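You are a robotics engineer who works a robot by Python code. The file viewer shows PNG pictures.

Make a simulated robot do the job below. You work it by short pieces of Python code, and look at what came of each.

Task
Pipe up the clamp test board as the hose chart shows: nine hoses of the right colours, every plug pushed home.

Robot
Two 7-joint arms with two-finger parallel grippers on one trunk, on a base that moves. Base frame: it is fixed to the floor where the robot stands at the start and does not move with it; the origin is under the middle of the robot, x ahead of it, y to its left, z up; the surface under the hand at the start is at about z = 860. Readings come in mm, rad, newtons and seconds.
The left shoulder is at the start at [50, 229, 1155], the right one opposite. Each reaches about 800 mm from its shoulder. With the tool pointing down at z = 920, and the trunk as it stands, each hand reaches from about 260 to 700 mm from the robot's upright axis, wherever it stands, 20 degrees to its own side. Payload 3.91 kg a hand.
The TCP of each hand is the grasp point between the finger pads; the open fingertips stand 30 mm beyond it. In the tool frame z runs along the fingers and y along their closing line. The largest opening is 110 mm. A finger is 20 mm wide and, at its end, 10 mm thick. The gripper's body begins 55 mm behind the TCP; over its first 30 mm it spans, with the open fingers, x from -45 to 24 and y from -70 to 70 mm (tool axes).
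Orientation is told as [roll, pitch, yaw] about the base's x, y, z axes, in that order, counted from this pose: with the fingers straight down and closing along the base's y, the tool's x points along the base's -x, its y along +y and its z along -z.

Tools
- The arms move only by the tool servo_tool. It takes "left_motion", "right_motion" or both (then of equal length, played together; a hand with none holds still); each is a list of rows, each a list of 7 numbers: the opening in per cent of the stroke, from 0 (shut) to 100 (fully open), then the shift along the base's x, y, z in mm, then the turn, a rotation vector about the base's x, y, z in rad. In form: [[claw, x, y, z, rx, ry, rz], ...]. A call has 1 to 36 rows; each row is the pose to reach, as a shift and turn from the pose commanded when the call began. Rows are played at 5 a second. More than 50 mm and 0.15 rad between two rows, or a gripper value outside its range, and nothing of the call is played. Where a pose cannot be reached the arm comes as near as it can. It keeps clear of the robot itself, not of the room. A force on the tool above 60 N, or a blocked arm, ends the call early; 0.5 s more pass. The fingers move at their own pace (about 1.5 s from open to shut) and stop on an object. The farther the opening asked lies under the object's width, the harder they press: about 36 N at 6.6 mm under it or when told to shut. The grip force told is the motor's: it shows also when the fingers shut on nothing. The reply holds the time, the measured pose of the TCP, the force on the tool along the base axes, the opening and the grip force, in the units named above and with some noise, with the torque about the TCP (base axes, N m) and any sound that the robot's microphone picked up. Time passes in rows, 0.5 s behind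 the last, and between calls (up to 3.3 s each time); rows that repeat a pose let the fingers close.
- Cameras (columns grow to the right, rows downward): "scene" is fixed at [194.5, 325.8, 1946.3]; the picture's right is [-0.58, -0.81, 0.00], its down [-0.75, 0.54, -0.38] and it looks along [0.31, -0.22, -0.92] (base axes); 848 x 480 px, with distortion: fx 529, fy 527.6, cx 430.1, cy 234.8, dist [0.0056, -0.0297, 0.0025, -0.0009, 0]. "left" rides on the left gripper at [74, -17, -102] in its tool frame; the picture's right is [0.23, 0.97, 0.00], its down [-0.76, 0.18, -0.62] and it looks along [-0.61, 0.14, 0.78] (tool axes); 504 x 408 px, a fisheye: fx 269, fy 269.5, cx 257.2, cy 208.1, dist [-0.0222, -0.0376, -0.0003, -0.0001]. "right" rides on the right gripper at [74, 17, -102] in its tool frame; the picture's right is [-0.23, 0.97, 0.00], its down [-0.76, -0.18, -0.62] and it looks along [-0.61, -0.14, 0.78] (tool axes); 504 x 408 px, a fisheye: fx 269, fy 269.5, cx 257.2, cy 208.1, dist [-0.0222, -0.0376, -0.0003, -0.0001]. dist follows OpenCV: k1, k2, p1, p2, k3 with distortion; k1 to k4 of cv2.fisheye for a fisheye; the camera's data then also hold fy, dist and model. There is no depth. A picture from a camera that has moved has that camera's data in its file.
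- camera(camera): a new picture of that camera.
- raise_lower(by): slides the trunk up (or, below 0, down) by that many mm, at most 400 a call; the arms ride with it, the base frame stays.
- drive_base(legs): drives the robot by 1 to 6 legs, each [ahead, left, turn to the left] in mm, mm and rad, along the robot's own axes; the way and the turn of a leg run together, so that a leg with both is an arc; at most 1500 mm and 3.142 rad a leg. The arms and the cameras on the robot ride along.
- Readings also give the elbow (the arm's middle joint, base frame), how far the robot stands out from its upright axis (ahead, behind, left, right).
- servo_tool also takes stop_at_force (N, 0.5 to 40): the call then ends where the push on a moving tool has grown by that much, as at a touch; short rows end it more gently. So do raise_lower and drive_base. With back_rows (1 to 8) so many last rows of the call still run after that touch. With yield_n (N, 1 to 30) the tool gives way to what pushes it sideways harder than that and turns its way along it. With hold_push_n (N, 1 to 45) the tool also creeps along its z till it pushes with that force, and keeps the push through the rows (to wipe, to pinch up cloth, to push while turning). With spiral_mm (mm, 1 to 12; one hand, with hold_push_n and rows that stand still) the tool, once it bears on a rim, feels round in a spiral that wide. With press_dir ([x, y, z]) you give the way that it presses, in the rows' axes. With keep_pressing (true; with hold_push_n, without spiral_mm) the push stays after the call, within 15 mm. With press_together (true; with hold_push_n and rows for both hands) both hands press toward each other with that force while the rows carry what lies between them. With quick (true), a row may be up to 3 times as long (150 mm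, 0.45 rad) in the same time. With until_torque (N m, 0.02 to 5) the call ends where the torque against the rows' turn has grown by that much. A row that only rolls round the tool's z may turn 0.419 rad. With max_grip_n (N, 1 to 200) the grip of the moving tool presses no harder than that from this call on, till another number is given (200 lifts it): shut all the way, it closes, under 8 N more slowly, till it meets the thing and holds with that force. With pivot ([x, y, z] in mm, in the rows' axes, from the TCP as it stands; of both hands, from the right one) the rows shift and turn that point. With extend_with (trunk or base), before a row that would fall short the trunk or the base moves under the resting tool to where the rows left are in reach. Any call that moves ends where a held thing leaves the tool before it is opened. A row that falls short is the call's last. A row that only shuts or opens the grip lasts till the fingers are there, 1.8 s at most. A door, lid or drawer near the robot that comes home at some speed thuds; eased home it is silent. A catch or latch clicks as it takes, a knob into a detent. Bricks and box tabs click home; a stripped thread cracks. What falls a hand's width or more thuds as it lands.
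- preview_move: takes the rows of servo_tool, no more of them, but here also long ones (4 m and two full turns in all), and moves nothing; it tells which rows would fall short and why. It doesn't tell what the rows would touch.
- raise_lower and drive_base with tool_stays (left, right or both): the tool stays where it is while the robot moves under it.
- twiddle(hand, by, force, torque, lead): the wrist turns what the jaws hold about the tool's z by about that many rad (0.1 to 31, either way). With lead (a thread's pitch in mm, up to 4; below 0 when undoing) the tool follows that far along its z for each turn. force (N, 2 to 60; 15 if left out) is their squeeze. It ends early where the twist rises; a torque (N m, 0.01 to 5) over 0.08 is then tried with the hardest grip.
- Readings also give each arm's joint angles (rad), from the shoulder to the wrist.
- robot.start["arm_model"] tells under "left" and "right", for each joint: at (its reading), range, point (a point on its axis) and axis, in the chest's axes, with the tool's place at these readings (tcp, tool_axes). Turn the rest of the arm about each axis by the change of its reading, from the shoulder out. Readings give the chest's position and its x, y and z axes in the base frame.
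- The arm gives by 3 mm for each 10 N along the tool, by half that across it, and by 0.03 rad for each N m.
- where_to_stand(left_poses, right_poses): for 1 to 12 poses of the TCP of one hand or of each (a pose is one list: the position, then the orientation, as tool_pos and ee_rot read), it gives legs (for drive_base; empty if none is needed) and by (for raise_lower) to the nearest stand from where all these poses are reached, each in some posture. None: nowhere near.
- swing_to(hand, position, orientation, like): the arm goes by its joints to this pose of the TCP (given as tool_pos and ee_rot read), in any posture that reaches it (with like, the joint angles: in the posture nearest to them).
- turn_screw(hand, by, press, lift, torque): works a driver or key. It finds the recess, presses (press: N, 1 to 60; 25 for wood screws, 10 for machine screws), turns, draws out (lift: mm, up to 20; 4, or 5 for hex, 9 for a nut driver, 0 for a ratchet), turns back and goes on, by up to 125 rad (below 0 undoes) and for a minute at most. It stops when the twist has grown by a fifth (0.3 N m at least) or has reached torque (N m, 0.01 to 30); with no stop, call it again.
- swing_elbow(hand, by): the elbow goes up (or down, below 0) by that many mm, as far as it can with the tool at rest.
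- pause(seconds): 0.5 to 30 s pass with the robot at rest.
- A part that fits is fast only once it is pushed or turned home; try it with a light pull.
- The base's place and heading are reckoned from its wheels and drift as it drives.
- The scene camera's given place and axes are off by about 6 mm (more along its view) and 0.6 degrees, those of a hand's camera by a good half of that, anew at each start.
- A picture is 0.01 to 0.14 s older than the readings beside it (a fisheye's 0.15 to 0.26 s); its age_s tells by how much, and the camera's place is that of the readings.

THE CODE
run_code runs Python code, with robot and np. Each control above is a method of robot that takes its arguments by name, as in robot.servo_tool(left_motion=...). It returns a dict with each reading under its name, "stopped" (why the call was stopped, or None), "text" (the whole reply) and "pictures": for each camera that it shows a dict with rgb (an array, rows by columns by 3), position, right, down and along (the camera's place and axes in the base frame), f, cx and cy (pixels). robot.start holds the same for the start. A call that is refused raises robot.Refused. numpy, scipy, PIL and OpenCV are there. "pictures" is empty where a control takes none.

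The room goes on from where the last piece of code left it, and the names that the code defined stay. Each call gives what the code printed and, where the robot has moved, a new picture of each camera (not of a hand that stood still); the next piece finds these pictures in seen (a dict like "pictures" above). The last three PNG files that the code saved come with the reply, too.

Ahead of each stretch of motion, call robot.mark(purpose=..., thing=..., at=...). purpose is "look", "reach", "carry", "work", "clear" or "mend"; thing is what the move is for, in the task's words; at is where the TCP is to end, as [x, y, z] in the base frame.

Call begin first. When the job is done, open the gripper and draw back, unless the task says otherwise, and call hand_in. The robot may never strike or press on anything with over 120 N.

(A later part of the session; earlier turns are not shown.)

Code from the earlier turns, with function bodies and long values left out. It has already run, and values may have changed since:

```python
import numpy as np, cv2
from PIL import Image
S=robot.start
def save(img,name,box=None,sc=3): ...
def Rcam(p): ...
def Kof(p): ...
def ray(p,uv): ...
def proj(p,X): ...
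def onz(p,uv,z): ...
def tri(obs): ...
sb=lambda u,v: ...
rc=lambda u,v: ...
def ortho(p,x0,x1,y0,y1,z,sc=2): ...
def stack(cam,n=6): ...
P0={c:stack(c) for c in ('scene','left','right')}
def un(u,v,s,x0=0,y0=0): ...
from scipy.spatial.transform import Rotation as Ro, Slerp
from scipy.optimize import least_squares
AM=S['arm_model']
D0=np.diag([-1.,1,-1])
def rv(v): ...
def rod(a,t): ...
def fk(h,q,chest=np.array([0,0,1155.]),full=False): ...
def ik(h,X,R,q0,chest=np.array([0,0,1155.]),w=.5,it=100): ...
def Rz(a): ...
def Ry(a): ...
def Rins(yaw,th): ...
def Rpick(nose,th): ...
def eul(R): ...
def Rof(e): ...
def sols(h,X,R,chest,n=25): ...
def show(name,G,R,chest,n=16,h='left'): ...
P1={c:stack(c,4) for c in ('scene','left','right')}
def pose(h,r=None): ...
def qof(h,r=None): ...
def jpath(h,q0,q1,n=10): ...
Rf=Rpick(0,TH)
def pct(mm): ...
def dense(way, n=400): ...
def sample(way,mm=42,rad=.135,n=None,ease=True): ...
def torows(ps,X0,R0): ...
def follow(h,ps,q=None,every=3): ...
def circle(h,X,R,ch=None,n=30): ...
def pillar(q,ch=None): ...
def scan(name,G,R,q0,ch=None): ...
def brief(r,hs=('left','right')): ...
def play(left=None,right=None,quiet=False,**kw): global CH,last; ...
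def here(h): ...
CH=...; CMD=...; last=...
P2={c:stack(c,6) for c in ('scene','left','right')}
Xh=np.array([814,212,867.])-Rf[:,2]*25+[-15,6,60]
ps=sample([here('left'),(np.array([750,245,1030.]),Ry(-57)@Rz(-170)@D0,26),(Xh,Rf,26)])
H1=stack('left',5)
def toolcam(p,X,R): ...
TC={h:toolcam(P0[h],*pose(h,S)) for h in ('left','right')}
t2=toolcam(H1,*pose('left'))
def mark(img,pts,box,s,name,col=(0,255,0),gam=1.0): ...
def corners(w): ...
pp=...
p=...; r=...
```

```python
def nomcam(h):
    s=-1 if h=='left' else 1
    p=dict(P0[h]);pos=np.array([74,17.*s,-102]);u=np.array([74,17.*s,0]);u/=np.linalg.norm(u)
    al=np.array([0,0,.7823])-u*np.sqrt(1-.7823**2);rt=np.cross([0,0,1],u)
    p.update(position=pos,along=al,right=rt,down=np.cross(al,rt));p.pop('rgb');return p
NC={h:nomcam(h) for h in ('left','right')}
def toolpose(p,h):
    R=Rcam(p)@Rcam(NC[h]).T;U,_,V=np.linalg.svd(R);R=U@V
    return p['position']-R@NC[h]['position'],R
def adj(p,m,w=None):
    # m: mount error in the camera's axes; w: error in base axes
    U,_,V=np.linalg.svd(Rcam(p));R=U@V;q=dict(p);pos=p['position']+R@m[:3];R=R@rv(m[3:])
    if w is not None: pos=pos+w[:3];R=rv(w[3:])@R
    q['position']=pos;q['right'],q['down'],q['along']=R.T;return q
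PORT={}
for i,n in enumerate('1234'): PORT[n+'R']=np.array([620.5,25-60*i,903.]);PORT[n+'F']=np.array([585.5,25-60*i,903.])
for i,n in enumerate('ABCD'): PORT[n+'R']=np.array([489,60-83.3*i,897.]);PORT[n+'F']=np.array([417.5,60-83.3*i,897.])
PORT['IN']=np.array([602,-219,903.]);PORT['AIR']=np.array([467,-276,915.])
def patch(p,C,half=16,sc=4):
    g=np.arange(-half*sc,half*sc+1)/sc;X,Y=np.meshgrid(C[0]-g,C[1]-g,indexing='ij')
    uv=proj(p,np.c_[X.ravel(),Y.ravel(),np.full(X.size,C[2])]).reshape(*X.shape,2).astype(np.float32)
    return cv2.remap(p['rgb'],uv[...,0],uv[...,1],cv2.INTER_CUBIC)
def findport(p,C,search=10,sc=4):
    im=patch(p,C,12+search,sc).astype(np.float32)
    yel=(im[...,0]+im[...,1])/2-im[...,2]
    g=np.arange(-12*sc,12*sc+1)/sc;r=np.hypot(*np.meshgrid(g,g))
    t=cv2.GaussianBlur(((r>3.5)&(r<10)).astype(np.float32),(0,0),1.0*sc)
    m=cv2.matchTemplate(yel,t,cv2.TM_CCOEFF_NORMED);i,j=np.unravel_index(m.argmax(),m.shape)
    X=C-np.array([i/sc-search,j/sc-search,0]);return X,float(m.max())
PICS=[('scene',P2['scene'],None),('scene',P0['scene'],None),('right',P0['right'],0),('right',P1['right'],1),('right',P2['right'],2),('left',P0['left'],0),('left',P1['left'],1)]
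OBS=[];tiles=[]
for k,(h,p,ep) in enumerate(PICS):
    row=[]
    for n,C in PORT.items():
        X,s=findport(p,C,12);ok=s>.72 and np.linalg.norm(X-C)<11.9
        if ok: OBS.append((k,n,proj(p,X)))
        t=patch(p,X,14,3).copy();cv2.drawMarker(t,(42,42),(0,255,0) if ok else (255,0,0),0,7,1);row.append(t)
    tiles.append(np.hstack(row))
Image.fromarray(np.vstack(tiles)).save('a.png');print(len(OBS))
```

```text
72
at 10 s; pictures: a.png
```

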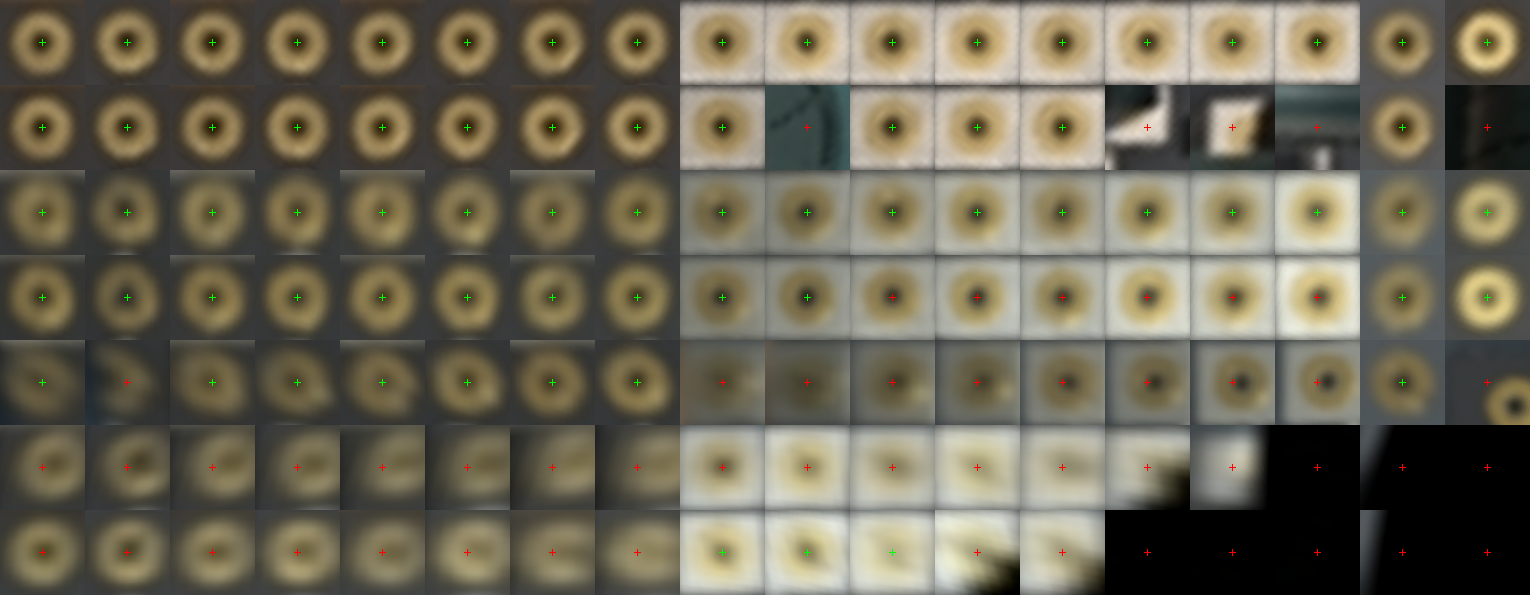

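```python
NAMES=list(PORT);ZG={n:(2 if n=='IN' else 3 if n=='AIR' else 0 if n[0] in '1234' else 1) for n in NAMES}
FING={'left':[((10,-55,30),un(225,116,5,120,110)),((-10,-55,30),un(217,258,5,120,110)),((10,55,30),un(1190,316,5,120,110)),((-10,55,30),un(1132,440,5,120,110)),
 ((10,-13.05,30),un(420,152,10,200,130)),((10,13.05,30),un(922,264,10,200,130)),((-10,13.05,30),un(826,553,10,200,130))],
 'right':[((10,-55,30),un(243,340,5,120,110)),((-10,-55,30),un(296,455,5,120,110)),((10,55,30),un(1192,139,5,120,110)),((-10,55,30),un(1190,285,5,120,110))]}
MT={c:np.zeros(6) for c in ('scene','left','right')};WE={};FO=np.zeros(3);EP=np.zeros((2,3))
def picw(k,ep,W,EP,p):
    w=W[k].copy()
    if ep is not None and ep<2:
        e=EP[ep];w[:3]+=np.r_[e[:2],0]+np.cross([0,0,e[2]],p['position']-[80,40,0]);w[5]+=e[2]
    return w
def BA(verbose=True):
    global MT,WE,FO,EP,CAL
    nP=len(PICS);byk={}
    for k,n,uv in OBS: byk.setdefault(k,[]).append((NAMES.index(n),uv))
    byk={k:(np.array([a for a,b in v]),np.array([b for a,b in v])) for k,v in byk.items()}
    zg=np.array([ZG[n] for n in NAMES]);z0=[PORT[n][2] for n in ('1R','AR','IN','AIR')]
    x0=np.r_[MT['scene'],MT['left'],MT['right'],FO,EP.ravel(),np.array([PORT[n][:2] for n in NAMES]).ravel(),z0,np.array([WE.get(k,np.zeros(6)) for k in range(nP)]).ravel()]
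    def unp(x): return dict(scene=x[:6],left=x[6:12],right=x[12:18]),x[18:21],x[21:27].reshape(2,3),np.c_[x[27:63].reshape(18,2),x[63:67][zg]],x[67:].reshape(nP,6)
    def f(x):
        M,F,E,X,W=unp(x);r=[M['scene']/[5,5,10,.008,.008,.008],M['left']/[2.5,2.5,4,.005,.005,.005],M['right']/[2.5,2.5,4,.005,.005,.005],F/[.7,.4,.7],(E/[3,3,.004]).ravel()]
        for k,(h,p,ep) in enumerate(PICS):
            r.append(W[k]/([.01]*3+[1e-5]*3 if h=='scene' else [.7]*3+[.002]*3))
            if k in byk:
                i,uv=byk[k];r.append(((proj(adj(p,M[h],picw(k,ep,W,E,p)),X[i])-uv)/(.2 if h=='scene' else .4)).ravel())
        for h in FING:
            c=adj(NC[h],M[h]);Q=np.array([a for a,b in FING[h]],float);Q=Q+np.sign(Q)*F
            r.append(((proj(c,Q)-[b for a,b in FING[h]])/.5).ravel())
        return np.concatenate(r)
    s=least_squares(f,x0,x_scale='jac',loss='soft_l1',f_scale=2,max_nfev=30)
    M,F,E,X,W=unp(s.x);MT={k:v.copy() for k,v in M.items()};FO=F;EP=E;WE=dict(enumerate(W))
    for i,n in enumerate(NAMES): PORT[n]=X[i]
    CAL=[adj(p,MT[h],picw(k,ep,W,E,p)) for k,(h,p,ep) in enumerate(PICS)]
    if verbose:
        sd=np.sqrt(np.diag(np.linalg.inv(s.jac.T@s.jac)))
        print('rms',np.sqrt(np.mean(s.fun**2)).round(2),'FO',FO,'EP',(EP*[1,1,1000]).ravel())
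        for j,h in enumerate(MT): print(h,MT[h]*[1,1,1,1e3,1e3,1e3],'sd',sd[6*j:6*j+6]*[1,1,1,1e3,1e3,1e3])
        print({n:PORT[n].round(1).tolist() for n in NAMES},'sd',sd[27:29],sd[63:67])
BA(False)
OBS=[]
for k,(h,p,ep) in enumerate(PICS):
    for n,C in PORT.items():
        X,s=findport(CAL[k],C,8)
        if s>.72 and np.linalg.norm(X-C)<7.9: OBS.append((k,n,proj(CAL[k],X)))
print(len(OBS));BA()
c1=adj(H1,MT['left']);print(onz(c1,pp[:12],867)); print(toolpose(H1,'left')[0],CMD['left'][0])
# sleeve backs in the scene picture
sp=[un(*a,7,200,140) for a in [(830,362),(1012,252),(640,478),(542,535)]]
for a,b in zip(sp,[pp[2],pp[5],pp[8],pp[11]]): print(*tri([(CAL[1],a),(c1,b)]),onz(CAL[1],a,867))
```

```text
106
rms 0.42 FO [-0.69  0.74 -0.13] EP [-1.05 -0.25  1.71 -2.32  0.18  0.84]
scene [ 2.12 -1.71 -5.48  1.21  6.19 -8.01] sd [3.75 3.82 3.34 3.41 3.24 2.9 ]
left [-3.18  0.07  3.87 -4.36  1.87 -1.53] sd [0.4  0.69 0.92 3.7  2.4  1.83]
right [-2.96 -1.64 -0.42 -3.1  -1.16  3.  ] sd [0.5  0.65 0.92 3.13 2.62 2.13]
{'1R': [615.8, 18.0, 908.1], '1F': [580.7, 18.0, 908.1], '2R': [615.8, -41.9, 908.1], '2F': [580.9, -41.8, 908.1], '3R': [616.0, -101.6, 908.1], '3F': [580.9, -101.6, 908.1], '4R': [616.0, -161.3, 908.1], '4F': [581.0, -161.4, 908.1], 'AR': [489.1, 47.8, 892.4], 'AF': [416.3, 47.9, 892.4], 'BR': [489.3, -36.8, 892.4], 'BF': [416.5, -36.8, 892.4], 'CR': [489.4, -121.6, 892.4], 'CF': [416.6, -121.5, 892.4], 'DR': [489.4, -206.3, 892.4], 'DF': [416.7, -206.4, 892.4], 'IN': [599.1, -226.3, 908.1], 'AIR': [469.8, -296.2, 897.9]} sd [1.71 1.52] [1.78 1.67 1.92 1.88]
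[[836.39 206.01 867.  ]
 [815.48 204.91 867.  ]
 [797.4  204.81 867.  ]
 [836.95 135.55 867.  ]
 [815.5  136.95 867.  ]
 [797.32 136.77 867.  ]
 [835.65 274.17 867.  ]
 [814.51 274.77 867.  ]
 [796.53 273.24 867.  ]
 [835.73 308.52 867.  ]
 [814.7  308.37 867.  ]
 [796.85 307.05 867.  ]]
[780.32 216.76 940.89] [778.52 218.   941.34]
[804.87 200.74 842.65] [0.1, 0.1] [791.46 203.4  867.  ]
[800.87 130.05 852.97] [0.9, 0.9] [792.27 133.03 867.  ]
[800.18 275.29 851.23] [1.5, 1.5] [790.28 275.05 867.  ]
[799.69 311.28 853.19] [1.5, 1.5] [790.57 310.73 867.  ]
at 10 s; pictures: none, as the robot has not moved
```

```python
def rel(h,dX,o=None,dR=None):
    X,R,oo=here(h);return (X+np.array(dX,float),R if dR is None else dR@R,oo if o is None else o)
est=toolpose(H1,'left')[0]
tgt=np.array([806,205,860.])-Rf@[-10,0,30]
d=tgt-est;print(d)
robot.mark(purpose='reach',thing='blue hose, far plug',at=list(map(float,tgt)))
play([rel('left',d*[.6,.7,0]+[0,0,-22],23),rel('left',d*[1,1,0]+[0,0,-42],22),rel('left',d+[0,0,7],22)],quiet=True)
play([rel('left',[0,0,-k]) for k in (2,4,6,8,10,12)],stop_at_force=3)
```

```text
[  6.84 -11.76 -55.49]
t 12.8 stopped: None
left [783.7 206.5 880.6] F [-0.8, 1.0, 0.6] T [0.01, -0.02, 0.0] w 21.8 g 0.0 q [ 0.76  0.18 -0.52  1.18  0.06 -0.92 -2.63] el [354. 312. 943.]
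  >> left joints allow a turn about the tool's z of: [1.92, -2.269]
at 13 s; pictures: scene, left
```

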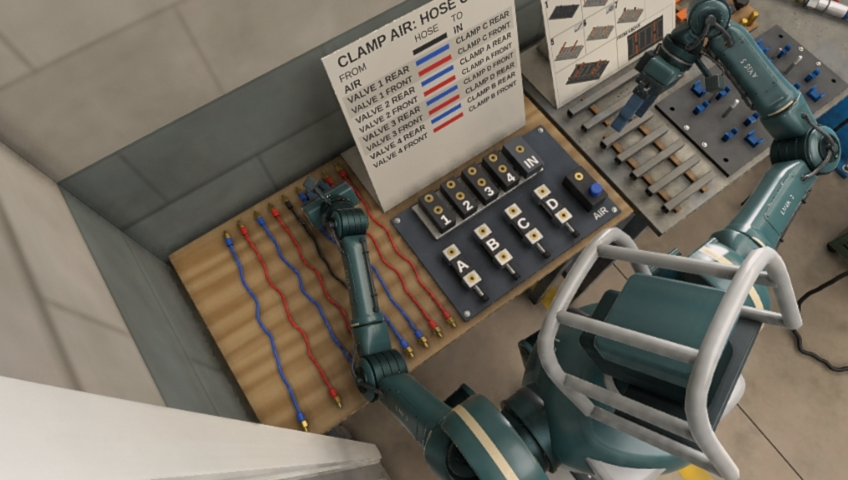

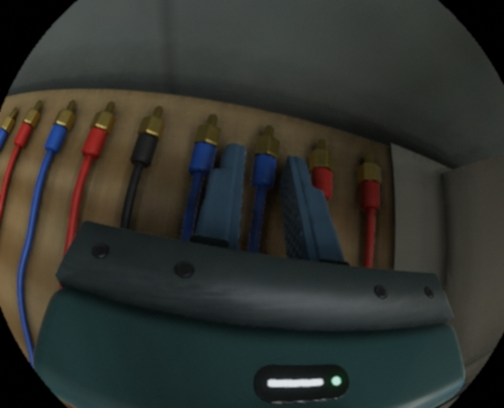

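```python
H2=stack('left',6);c2=adj(H2,MT['left']);print(toolpose(H2,'left')[0],CMD['left'][0])
def ncc_height(ca,cb,box,zs):
    out=[]
    for z in zs:
        a=ortho(ca,*box,z,2).astype(np.float32);b=ortho(cb,*box,z,2).astype(np.float32)
        a=a-a.mean((0,1));b=b-b.mean((0,1));out.append((a*b).sum()/np.sqrt((a*a).sum()*(b*b).sum()))
    return zs[int(np.argmax(out))],round(float(max(out)),3)
zs=np.arange(840,875,.5)
for box in [(780,850,262,330),(780,850,330,420),(790,850,122,150)]: print(box,ncc_height(c1,c2,box,zs))
for z in (852,): 
    Image.fromarray(np.vstack([(255*(ortho(c,770,860,110,370,z+7,5)/255.)**.7).astype(np.uint8) for c in (c1,c2,CAL[1])])).save('a.png')
```

```text
[783.4  206.28 881.27] [785.36 206.24 880.85]
(780, 850, 262, 330) (np.float64(856.5), 0.891)
(780, 850, 330, 420) (np.float64(855.0), 0.868)
(790, 850, 122, 150) (np.float64(845.0), 0.533)
at 13 s; pictures: a.png
```

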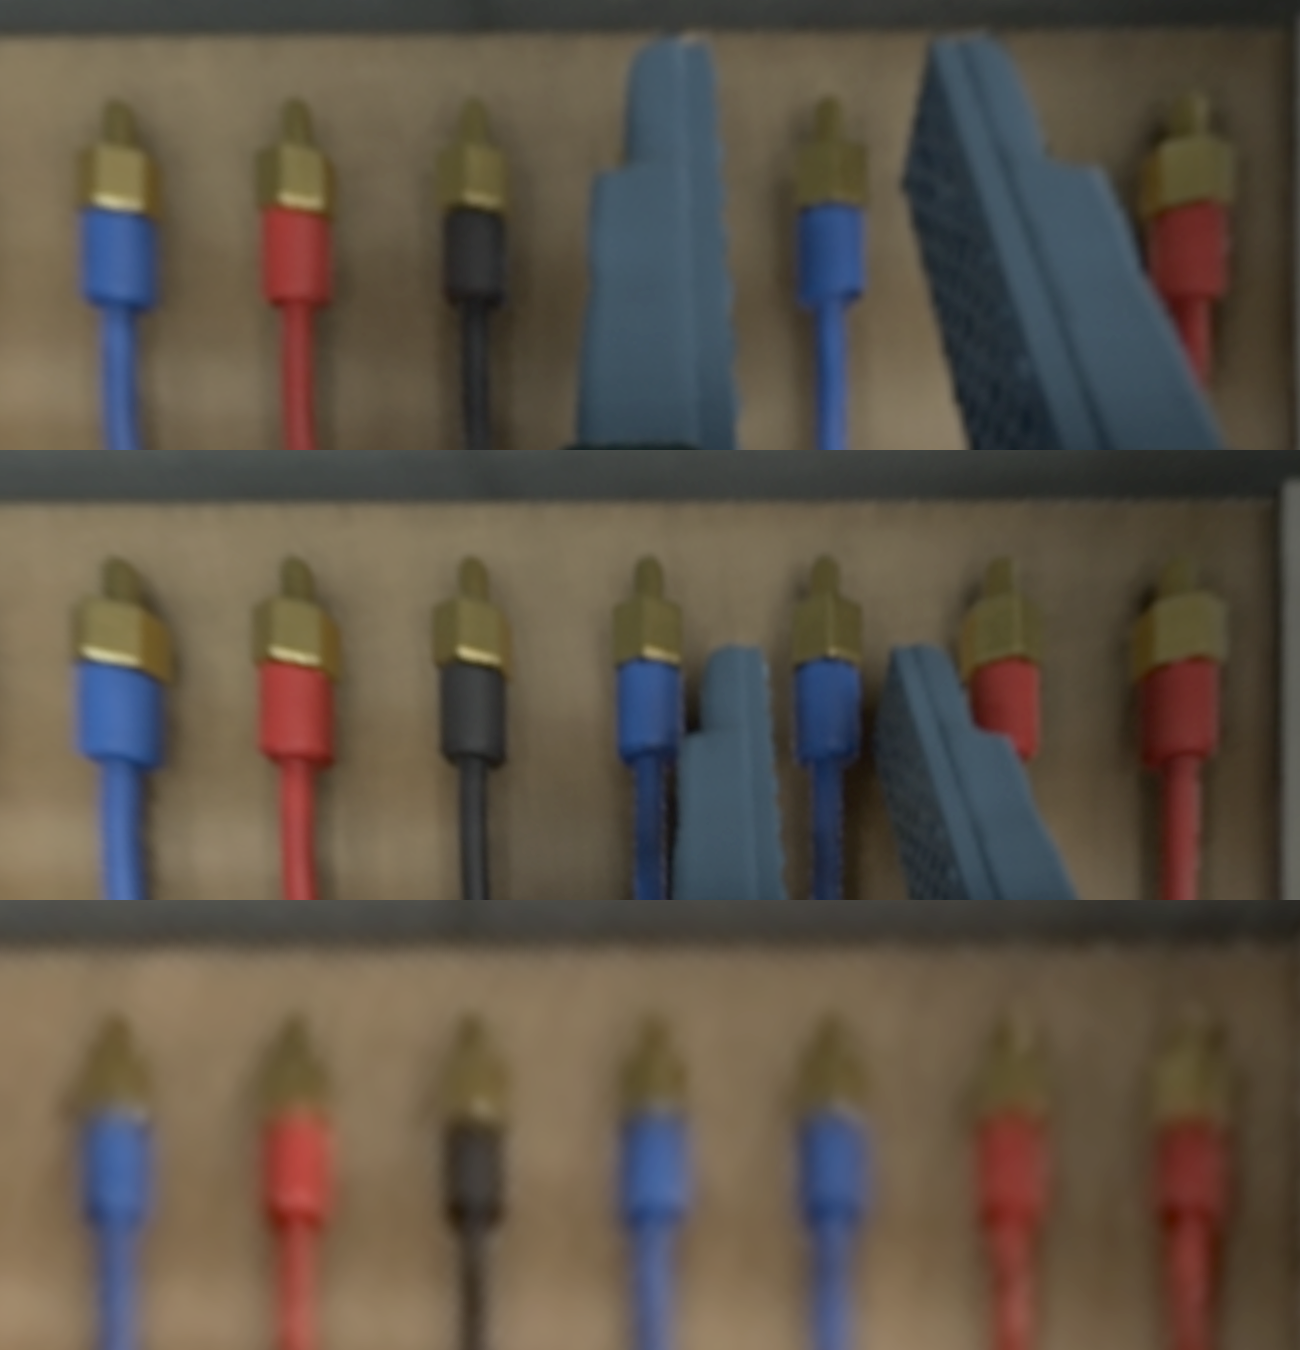

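```python
play([rel('left',[3,-1,-.5]),rel('left',[5.5,-1.8,-1.5])]+[rel('left',[5.5,-1.8,-k]) for k in (3,4.5,6,7.5,9)],stop_at_force=3)
```

```text
t 14.7 stopped: stopped in row 7 (left hand): the force on the tool changed by as much as was asked; the commanded pose now lies on the row's line, as far along as the tool got
left [790.9 203.7 876. ] F [-0.2, 0.5, 0.6] T [0.01, 0.02, -0.01] w 21.8 g 0.1 q [ 0.77  0.17 -0.53  1.13  0.05 -0.89 -2.63] el [356. 310. 943.]
  >> left joints allow a turn about the tool's z of: [1.92, -2.269]
  >> stopped in row 7 (left hand): the force on the tool changed by as much as was asked; the commanded pose now lies on the row's line, as far along as the tool got
at 15 s; pictures: scene, left
```

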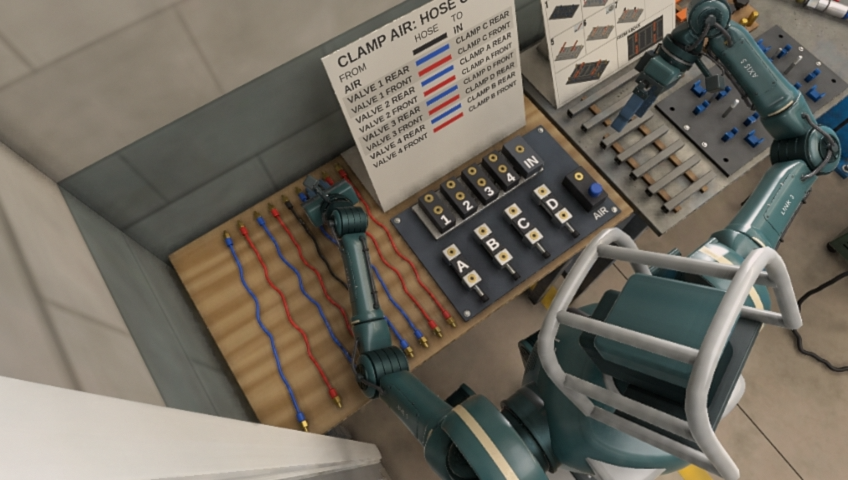

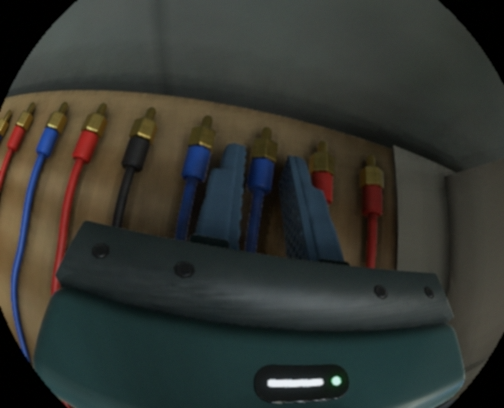

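```python
play([rel('left',[0,0,.3],0)]*3)
H3=stack('left',6);c3=adj(H3,MT['left']);X,R=toolpose(H3,'left');print(X,'corner',X+R@[-10,0,30])
CT={h:adj(NC[h],MT[h]) for h in NC}
ZT=850.5
def plugpts(tip,n):
    side=np.cross(n,[0,1,0]);e=np.array([0,1,0.]);o=[tip]
    for s,rr in ((11.5,3),(11.5,7.5),(24,7.5),(24,6.5),(42,6.5),(42,3),(60,3)): o+=[tip-n*s+e*rr,tip-n*s-e*rr]
    return np.array(o)
im=(255*(ortho(c3,780,850,180,230,ZT+7.3,14)/255.)**.7).astype(np.uint8);Image.fromarray(im).save('a.png')
```

```text
t 15.7 stopped: None
left [790.9 203.7 876. ] F [-0.4, -0.6, 0.7] T [0.0, 0.03, 0.02] w 11.9 g 36.1 q [ 0.77  0.17 -0.53  1.13  0.05 -0.89 -2.63] el [356. 310. 943.]
  >> left joints allow a turn about the tool's z of: [1.92, -2.269]
[789.03 202.22 876.74] corner [807.86 202.34 851.33]
at 16 s; pictures: scene, left, a.png
```

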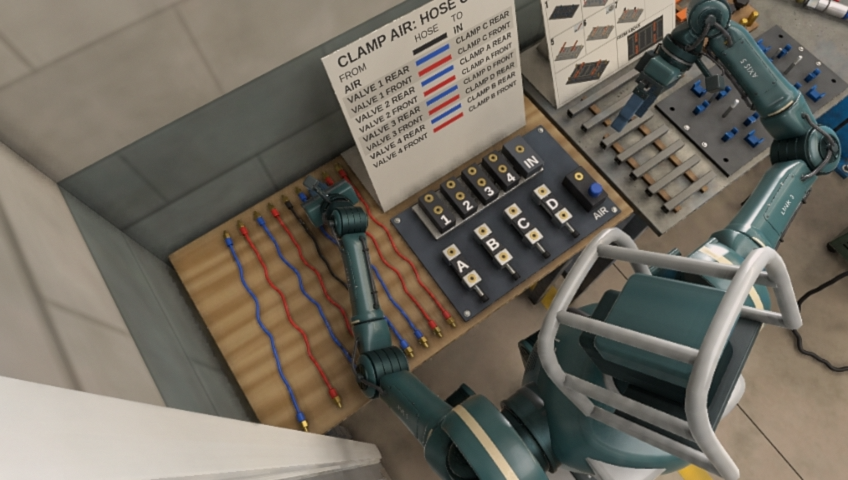

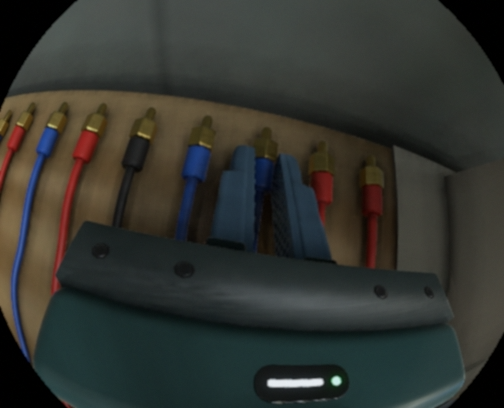

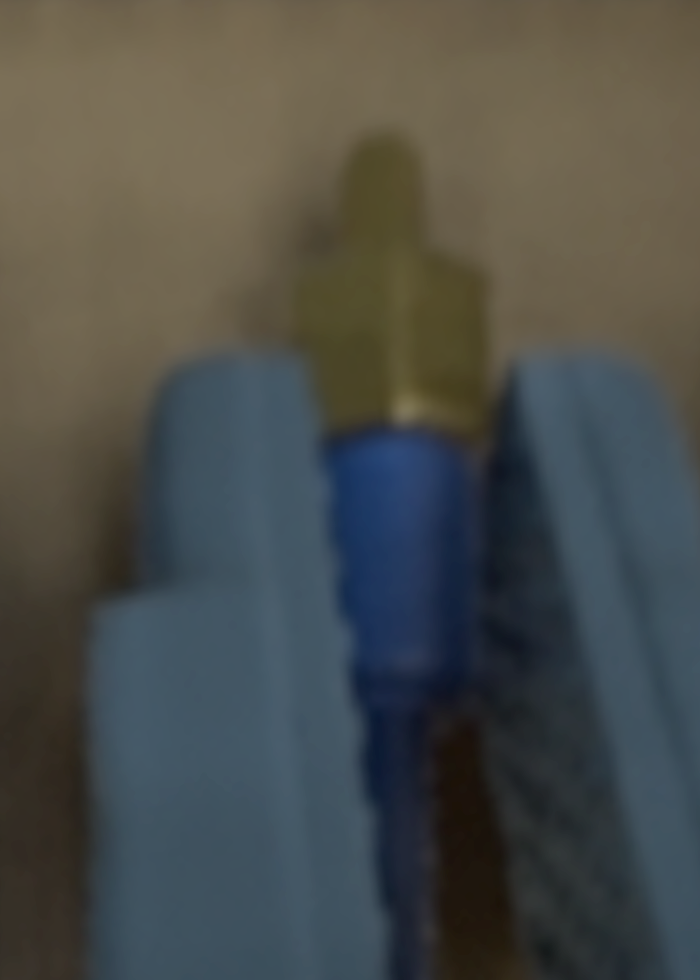

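```python
TIP={'left':R.T@(np.array([840.6,202.5,857.8])-X)};NOSE={'left':R.T@np.array([1,0,0.])}
print(TIP,NOSE)
def at(h,tip,R,o=0): return (np.array(tip,float)-R@TIP[h],R,o)
def Rmid(yaw,tilt,roll): return Rz(yaw)@Ry(-tilt)@Rz(roll)@D0
way=[here('left'),rel('left',[-8,4,30]),at('left',[770,225,950],Rmid(-10,52,-140)),at('left',[680,190,990],Rmid(-30,45,-75)),at('left',[612,70,985],Rmid(-55,36,-8))]
ps=sample(way);follow('left',ps);pv=robot.preview_move(left_motion=torows(ps,*CMD['left']))['text'];print(len(ps),pv)
if 'every row' in pv:
    robot.mark(purpose='carry',thing='blue hose, plug for valve 2 rear',at=list(map(float,at('left',PORT['2R'],Rins(-60,35))[0])))
    play(ps)
```

```text
{'left': array([14.09,  0.01, 53.1 ])} {'left': array([0.57, 0.01, 0.82])}
0 [785. 207. 900.] [ 0.77  0.18 -0.52  1.21  0.07 -0.97 -2.64] err 0.0 el [357. 316. 947.]
3 [744. 221. 956.] [ 0.7   0.2  -0.34  1.51  0.2  -1.22 -2.47] err 0.0 el [342. 324. 934.]
6 [705. 223. 988.] [ 0.66  0.14 -0.17  1.68  0.27 -1.44 -2.22] err 0.0 el [335. 308. 924.]
9 [ 669.  212. 1017.] [ 0.68  0.03 -0.05  1.79  0.28 -1.69 -1.94] err 0.0 el [341. 276. 927.]
12 [ 641.  194. 1031.] [ 0.69 -0.11  0.06  1.86  0.26 -1.86 -1.66] err 0.0 el [342. 235. 930.]
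15 [ 618.  154. 1034.] [ 0.74 -0.15 -0.01  1.84  0.29 -2.01 -1.19] err 0.0 el [351. 223. 941.]
18 [ 601.   93. 1036.] [ 0.78 -0.11 -0.18  1.78  0.49 -2.01 -0.58] err 0.0 el [360. 231. 949.]
19 [ 599.   85. 1036.] [ 0.78 -0.12 -0.19  1.77  0.5  -2.01 -0.53] err 0.0 el [360. 227. 950.]
20 every row is in reach
t 20.2 stopped: None
left [ 599.9   86.9 1035.6] F [-0.8, 0.2, -1.5] T [-0.02, -0.02, 0.0] w 11.9 g 36.1 q [ 0.78 -0.12 -0.19  1.78  0.5  -2.01 -0.52] el [359. 229. 951.]
  >> left joints allow a turn about the tool's z of: [2.967, -3.491]
at 20 s; pictures: scene, left
```

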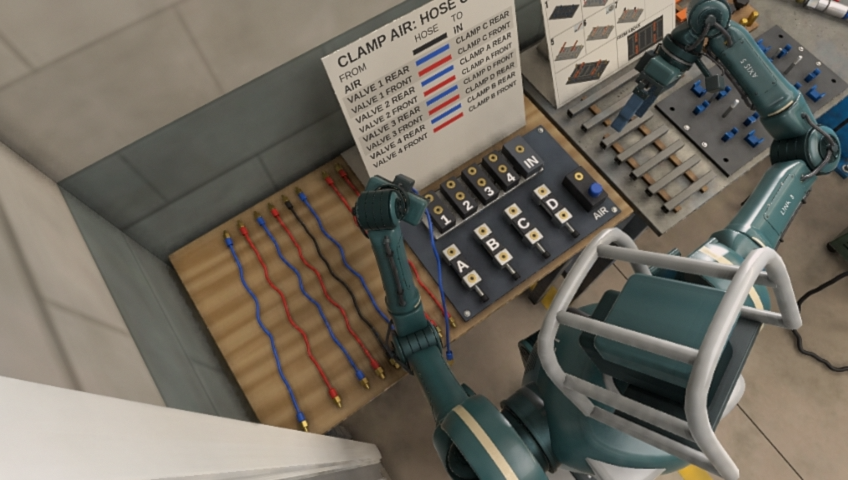

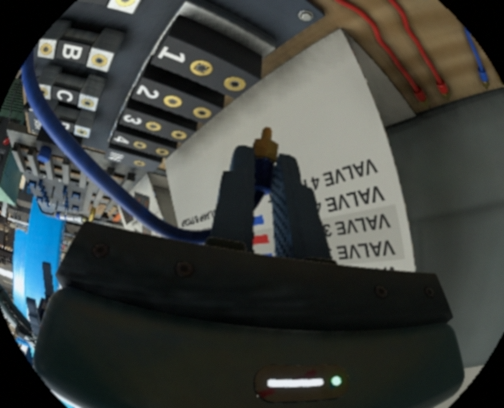

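```python
Q={c:stack(c,5) for c in ('scene','left','right')}
save(Q['scene']['rgb'],'a.png',(340,160,540,400),5)
save(Q['right']['rgb'],'b.png',(300,0,504,200),6)
mark(Q['left']['rgb'],proj(CT['left'],TIP['left']),(200,100,340,220),8,'c.png',gam=.7)
```

```text
at 21 s; pictures: a.png, b.png, c.png
```

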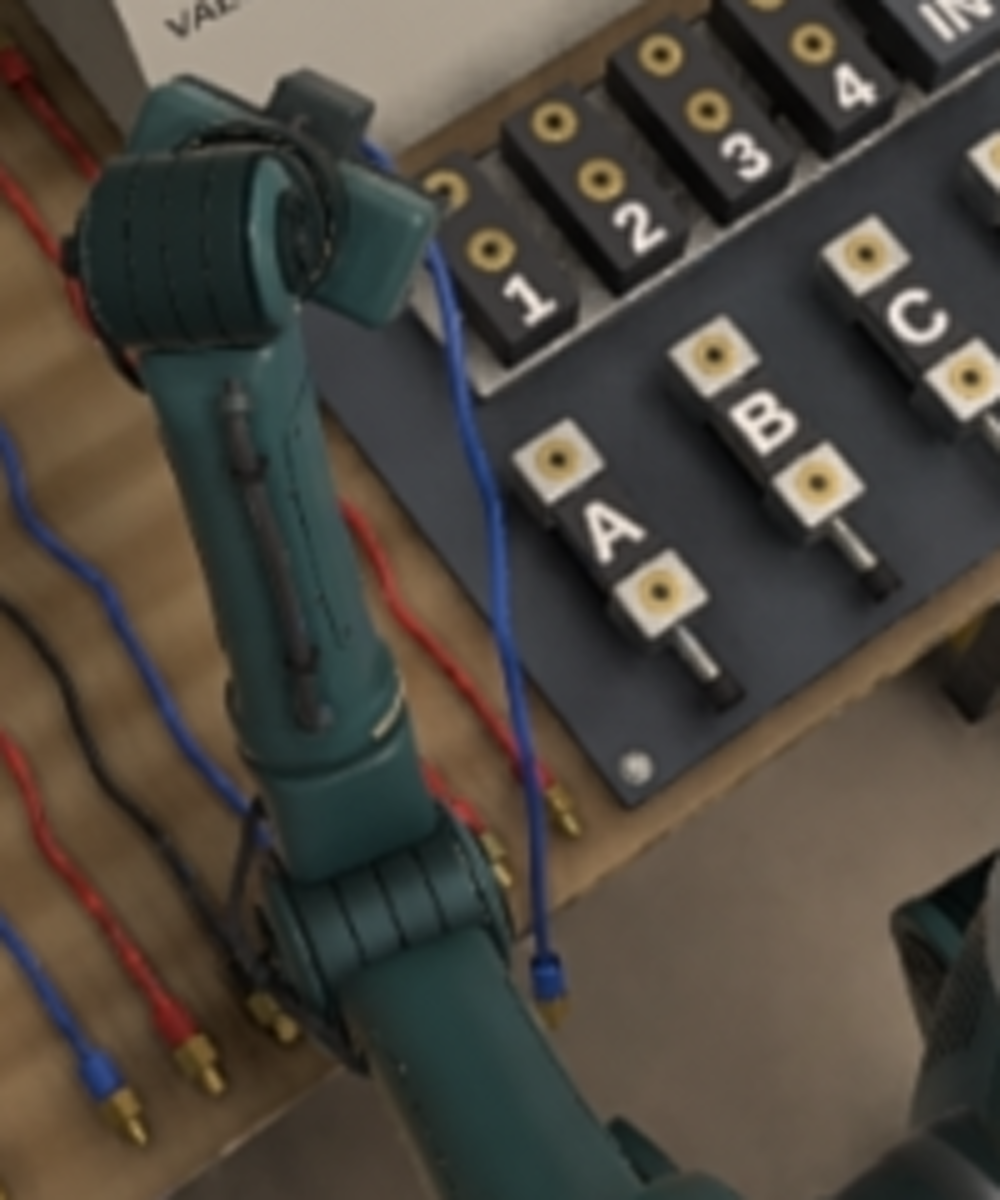

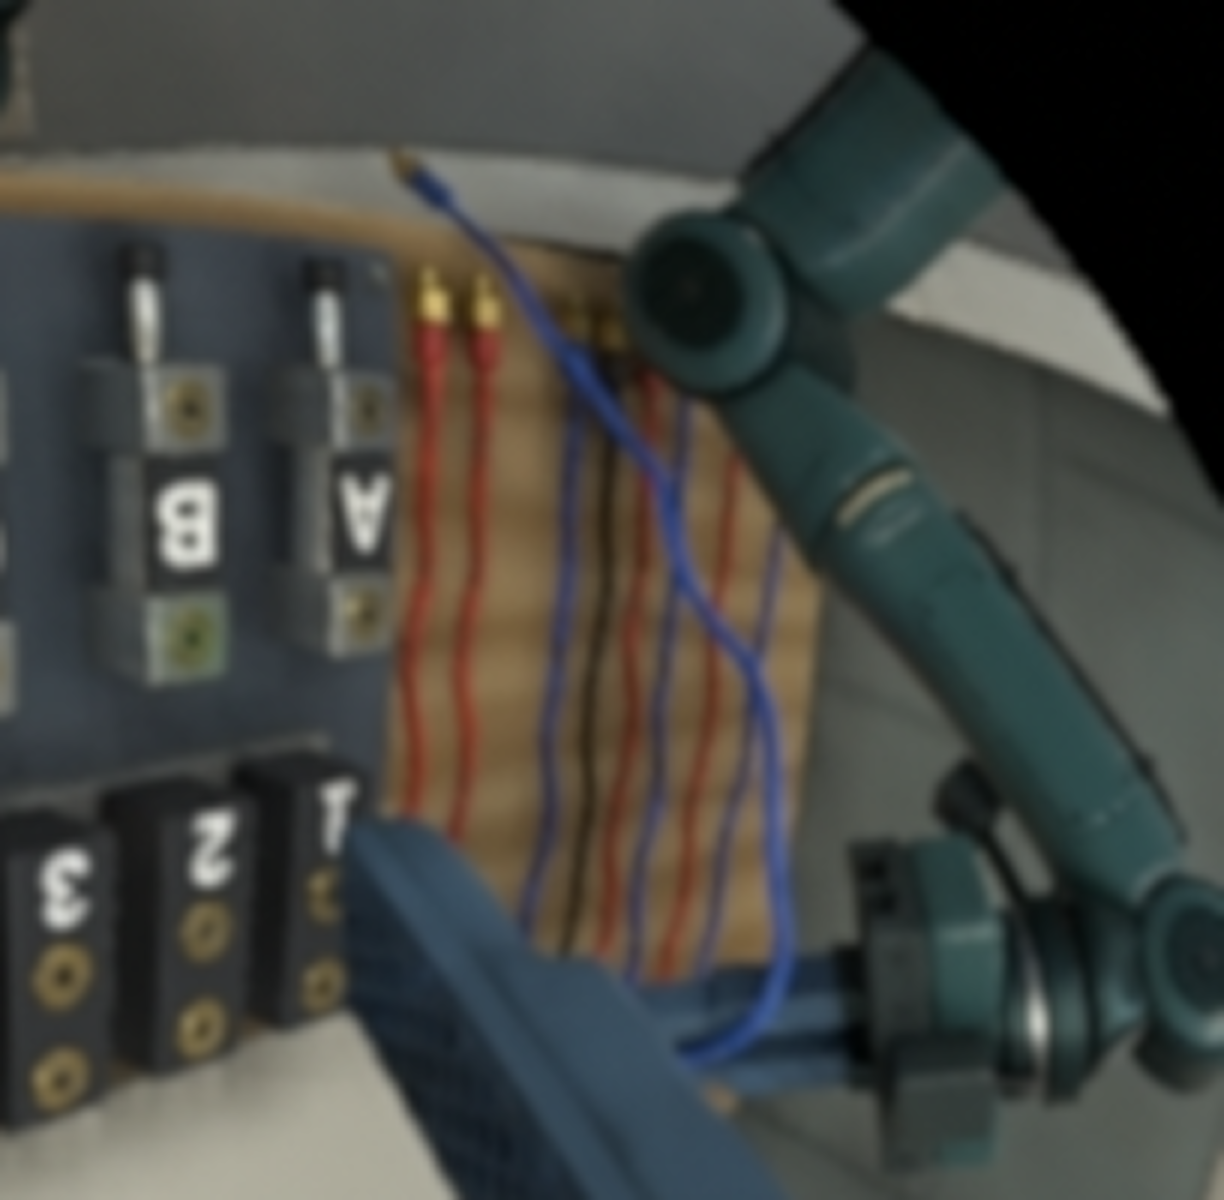

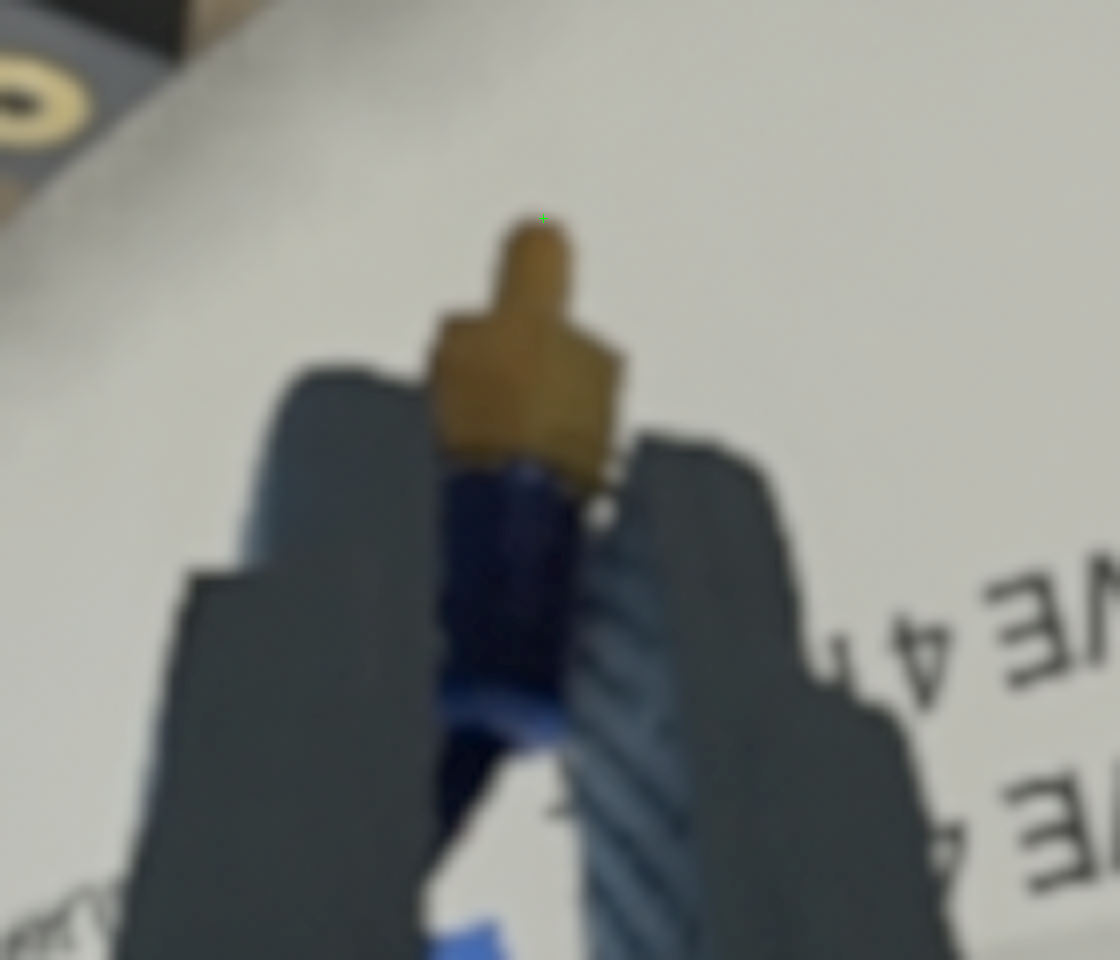

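```python
PICS.append(('left',Q['left'],2));k=len(PICS)-1;c=adj(Q['left'],MT['left'])
def addobs(k,c,names,search=6,thr=.75):
    got=[]
    for n in names:
        uv=proj(c,PORT[n])
        if not(5<uv[0]<499 and 5<uv[1]<403): continue
        X,s=findport(c,PORT[n],search)
        if s>thr and np.linalg.norm(X-PORT[n])<search-.1: OBS.append((k,n,proj(c,X)));got.append((n,round(s,2),(X-PORT[n])[:2].tolist()))
    return got
print(addobs(k,c,['1R','1F','2R','2F','3R','3F','BR','BF','CR'],9));BA()
def ikq3(h,X,R,q0,q3):
    lo,hi=np.array(AM[h]['range']).T
    def f(x):
        p,r=fk(h,x,CH);return np.r_[p-X,200*Ro.from_matrix(r@R.T).as_rotvec(),30*(x[2]-q3)]
    s=least_squares(f,np.clip(q0,lo+1e-3,hi-1e-3),bounds=(lo,hi),max_nfev=100);return s.x,np.linalg.norm(s.fun[:6])
Ri=Rins(-60,35);Xi=at('left',PORT['2R']+[0,0,14],Ri)[0]
for q3 in (-.6,-.9,-1.2):
    q,e=ikq3('left',Xi,Ri,qof('left'),q3);print(q,e,pillar(q));jpath('left',qof('left'),q,4)
```

```text
[('1R', 0.98, [1.75, -2.5]), ('1F', 0.97, [1.75, -2.75]), ('2R', 0.96, [1.5, -2.75]), ('2F', 0.97, [1.5, -3.25]), ('3R', 0.92, [1.5, -3.0]), ('3F', 0.93, [1.5, -3.25]), ('BR', 0.97, [1.0, -3.0]), ('BF', 0.97, [0.25, -3.25]), ('CR', 0.93, [0.75, -2.75])]
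rms 0.41 FO [-0.66  0.81 -0.32] EP [-0.32 -0.95  1.   -1.69 -0.52  0.08]
scene [ 2.88 -2.95 -4.92  1.55  5.89 -6.63] sd [3.64 3.77 2.69 3.29 3.15 2.33]
left [-3.05 -0.    3.4  -5.94  1.   -1.52] sd [0.35 0.6  0.85 2.98 2.1  1.66]
right [-3.02 -1.7  -0.88 -4.62 -0.84  3.58] sd [0.49 0.62 0.86 2.6  2.54 2.02]
{'1R': [616.4, 17.0, 909.5], '1F': [581.4, 17.0, 909.5], '2R': [616.3, -42.8, 909.5], '2F': [581.4, -42.7, 909.5], '3R': [616.4, -102.5, 909.5], '3F': [581.3, -102.5, 909.5], '4R': [616.4, -162.1, 909.5], '4F': [581.3, -162.2, 909.5], 'AR': [489.9, 46.9, 893.7], 'AF': [417.1, 47.0, 893.7], 'BR': [490.0, -37.7, 893.7], 'BF': [417.2, -37.6, 893.7], 'CR': [490.0, -122.2, 893.7], 'CF': [417.3, -122.2, 893.7], 'DR': [489.9, -206.9, 893.7], 'DF': [417.3, -206.9, 893.7], 'IN': [599.3, -226.9, 909.4], 'AIR': [470.1, -296.6, 899.2]} sd [0.92 0.82] [1.01 0.96 1.24 1.25]
[ 0.84 -0.06 -0.6   1.53  0.66 -1.63 -0.2 ] 2.5902409741552667e-13 188.2
0.0 tcp [ 599.   88. 1036.] z [ 0.34 -0.48 -0.81] cam [ 539.  191. 1076.] el [361. 230. 950.] wr [ 534.  179. 1190.]
0.2 tcp [ 604.   56. 1027.] z [ 0.33 -0.49 -0.81] cam [ 545.  160. 1066.] el [364. 232. 953.] wr [ 541.  148. 1181.]
0.5 tcp [ 607.   26. 1014.] z [ 0.32 -0.49 -0.81] cam [ 548.  130. 1053.] el [367. 234. 956.] wr [ 546.  119. 1168.]
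0.8 tcp [608.  -2. 996.] z [ 0.3  -0.5  -0.81] cam [ 549.  102. 1036.] el [369. 236. 958.] wr [ 550.   92. 1151.]
1.0 tcp [607. -26. 975.] z [ 0.29 -0.5  -0.82] cam [ 547.   77. 1016.] el [372. 238. 961.] wr [ 552.   68. 1131.]
[ 1.03  0.14 -0.9   1.53  0.93 -1.43 -0.  ] 3.69146431089891e-13 168.56216096552322
0.0 tcp [ 599.   88. 1036.] z [ 0.34 -0.48 -0.81] cam [ 539.  191. 1076.] el [361. 230. 950.] wr [ 534.  179. 1190.]
0.2 tcp [ 605.   46. 1040.] z [ 0.35 -0.49 -0.79] cam [ 546.  151. 1077.] el [373. 246. 962.] wr [ 538.  140. 1191.]
0.5 tcp [ 606.   10. 1030.] z [ 0.34 -0.5  -0.79] cam [ 549.  117. 1066.] el [384. 262. 976.] wr [ 541.  106. 1180.]
0.8 tcp [ 606.  -15. 1007.] z [ 0.32 -0.51 -0.8 ] cam [ 548.   91. 1045.] el [394. 278. 990.] wr [ 545.   81. 1159.]
1.0 tcp [607. -26. 975.] z [ 0.29 -0.5  -0.82] cam [ 547.   77. 1016.] el [ 401.  295. 1005.] wr [ 552.   68. 1131.]
[ 1.24  0.26 -1.2   1.53  1.15 -1.22  0.12] 2.849901023906873e-13 145.2004638163089
0.0 tcp [ 599.   88. 1036.] z [ 0.34 -0.48 -0.81] cam [ 539.  191. 1076.] el [361. 230. 950.] wr [ 534.  179. 1190.]
0.2 tcp [ 604.   30. 1056.] z [ 0.38 -0.51 -0.77] cam [ 547.  137. 1089.] el [383. 253. 975.] wr [ 532.  126. 1203.]
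0.5 tcp [ 600.  -14. 1047.] z [ 0.36 -0.53 -0.77] cam [ 547.   95. 1080.] el [ 401.  278. 1002.] wr [ 531.   86. 1193.]
0.8 tcp [ 598.  -34. 1016.] z [ 0.32 -0.52 -0.79] cam [ 545.   74. 1052.] el [ 413.  303. 1031.] wr [ 537.   65. 1167.]
1.0 tcp [607. -26. 975.] z [ 0.29 -0.5  -0.82] cam [ 547.   77. 1016.] el [ 420.  329. 1062.] wr [ 552.   68. 1131.]
at 21 s; pictures: none, as the robot has not moved
```

```python
def swing(h,X,R,q):
    global last,CH
    last=robot.swing_to(hand=h,position=list(map(float,X)),orientation=list(map(float,eul(R))),like=list(map(float,q)))
    CH=np.array(last['chest position']);CMD[h]=(np.array(X,float),R) if not last['stopped'] else pose(h);brief(last,(h,))
q,e=ikq3('left',Xi,Ri,qof('left'),-1.1)
swing('left',Xi,Ri,q)
def lookport(h,name,others=(),n=6,show=True,fn='a.png',pic=None):
    p=pic or stack(h,n);c=adj(p,MT[h]);X,R=toolpose(p,h)
    tip=X+R@TIP[h];res={}
    for nm in (name,)+tuple(others):
        uv=proj(c,PORT[nm])
        if 8<uv[0]<496 and 8<uv[1]<400:
            Y,s=findport(c,PORT[nm],7);res[nm]=(Y,s);print('  ',nm,'seen-model',(Y-PORT[nm])[:2],'score %.2f'%s)
    print('tip',tip,'nose',np.round(R@NOSE[h],3).tolist(),'port-tip',res[name][0]-tip,'cam-CMD',X-CMD[h][0])
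    if show:
        u,v=proj(c,tip).round().astype(int)
        mark(p['rgb'],np.r_[[proj(c,tip),proj(c,[tip[0],tip[1],PORT[name][2]])],[proj(c,r_[0]) for r_ in res.values()]],(max(u-80,0),max(v-75,0),u+80,v+55),8,fn,gam=.7)
    return p,c,tip,res
p,c,tip,res=lookport('left','2R',('1R','1F','2F','3R','3F'))
```

```text
t 22.8 stopped: None
left [607.5 -25.7 975.5] F [0.9, -1.0, -0.5] T [0.0, -0.02, -0.04] w 11.9 g 36.1 q [ 1.15  0.22 -1.08  1.53  1.07 -1.3   0.08] el [ 413.  316. 1038.]
   2R seen-model [ 0.   -1.25] score 0.97
   1R seen-model [ 0.25 -0.5 ] score 0.96
   1F seen-model [-0.25 -0.75] score 0.80
   2F seen-model [-0.25 -1.5 ] score 0.96
   3R seen-model [-0.25 -2.  ] score 0.96
   3F seen-model [ 0.  -2.5] score 0.97
tip [616.09 -43.24 924.5 ] nose [0.006, 0.004, -1.0] port-tip [  0.19  -0.82 -14.99] cam-CMD [-0.37 -0.51  0.98]
at 23 s; pictures: scene, left, a.png
```

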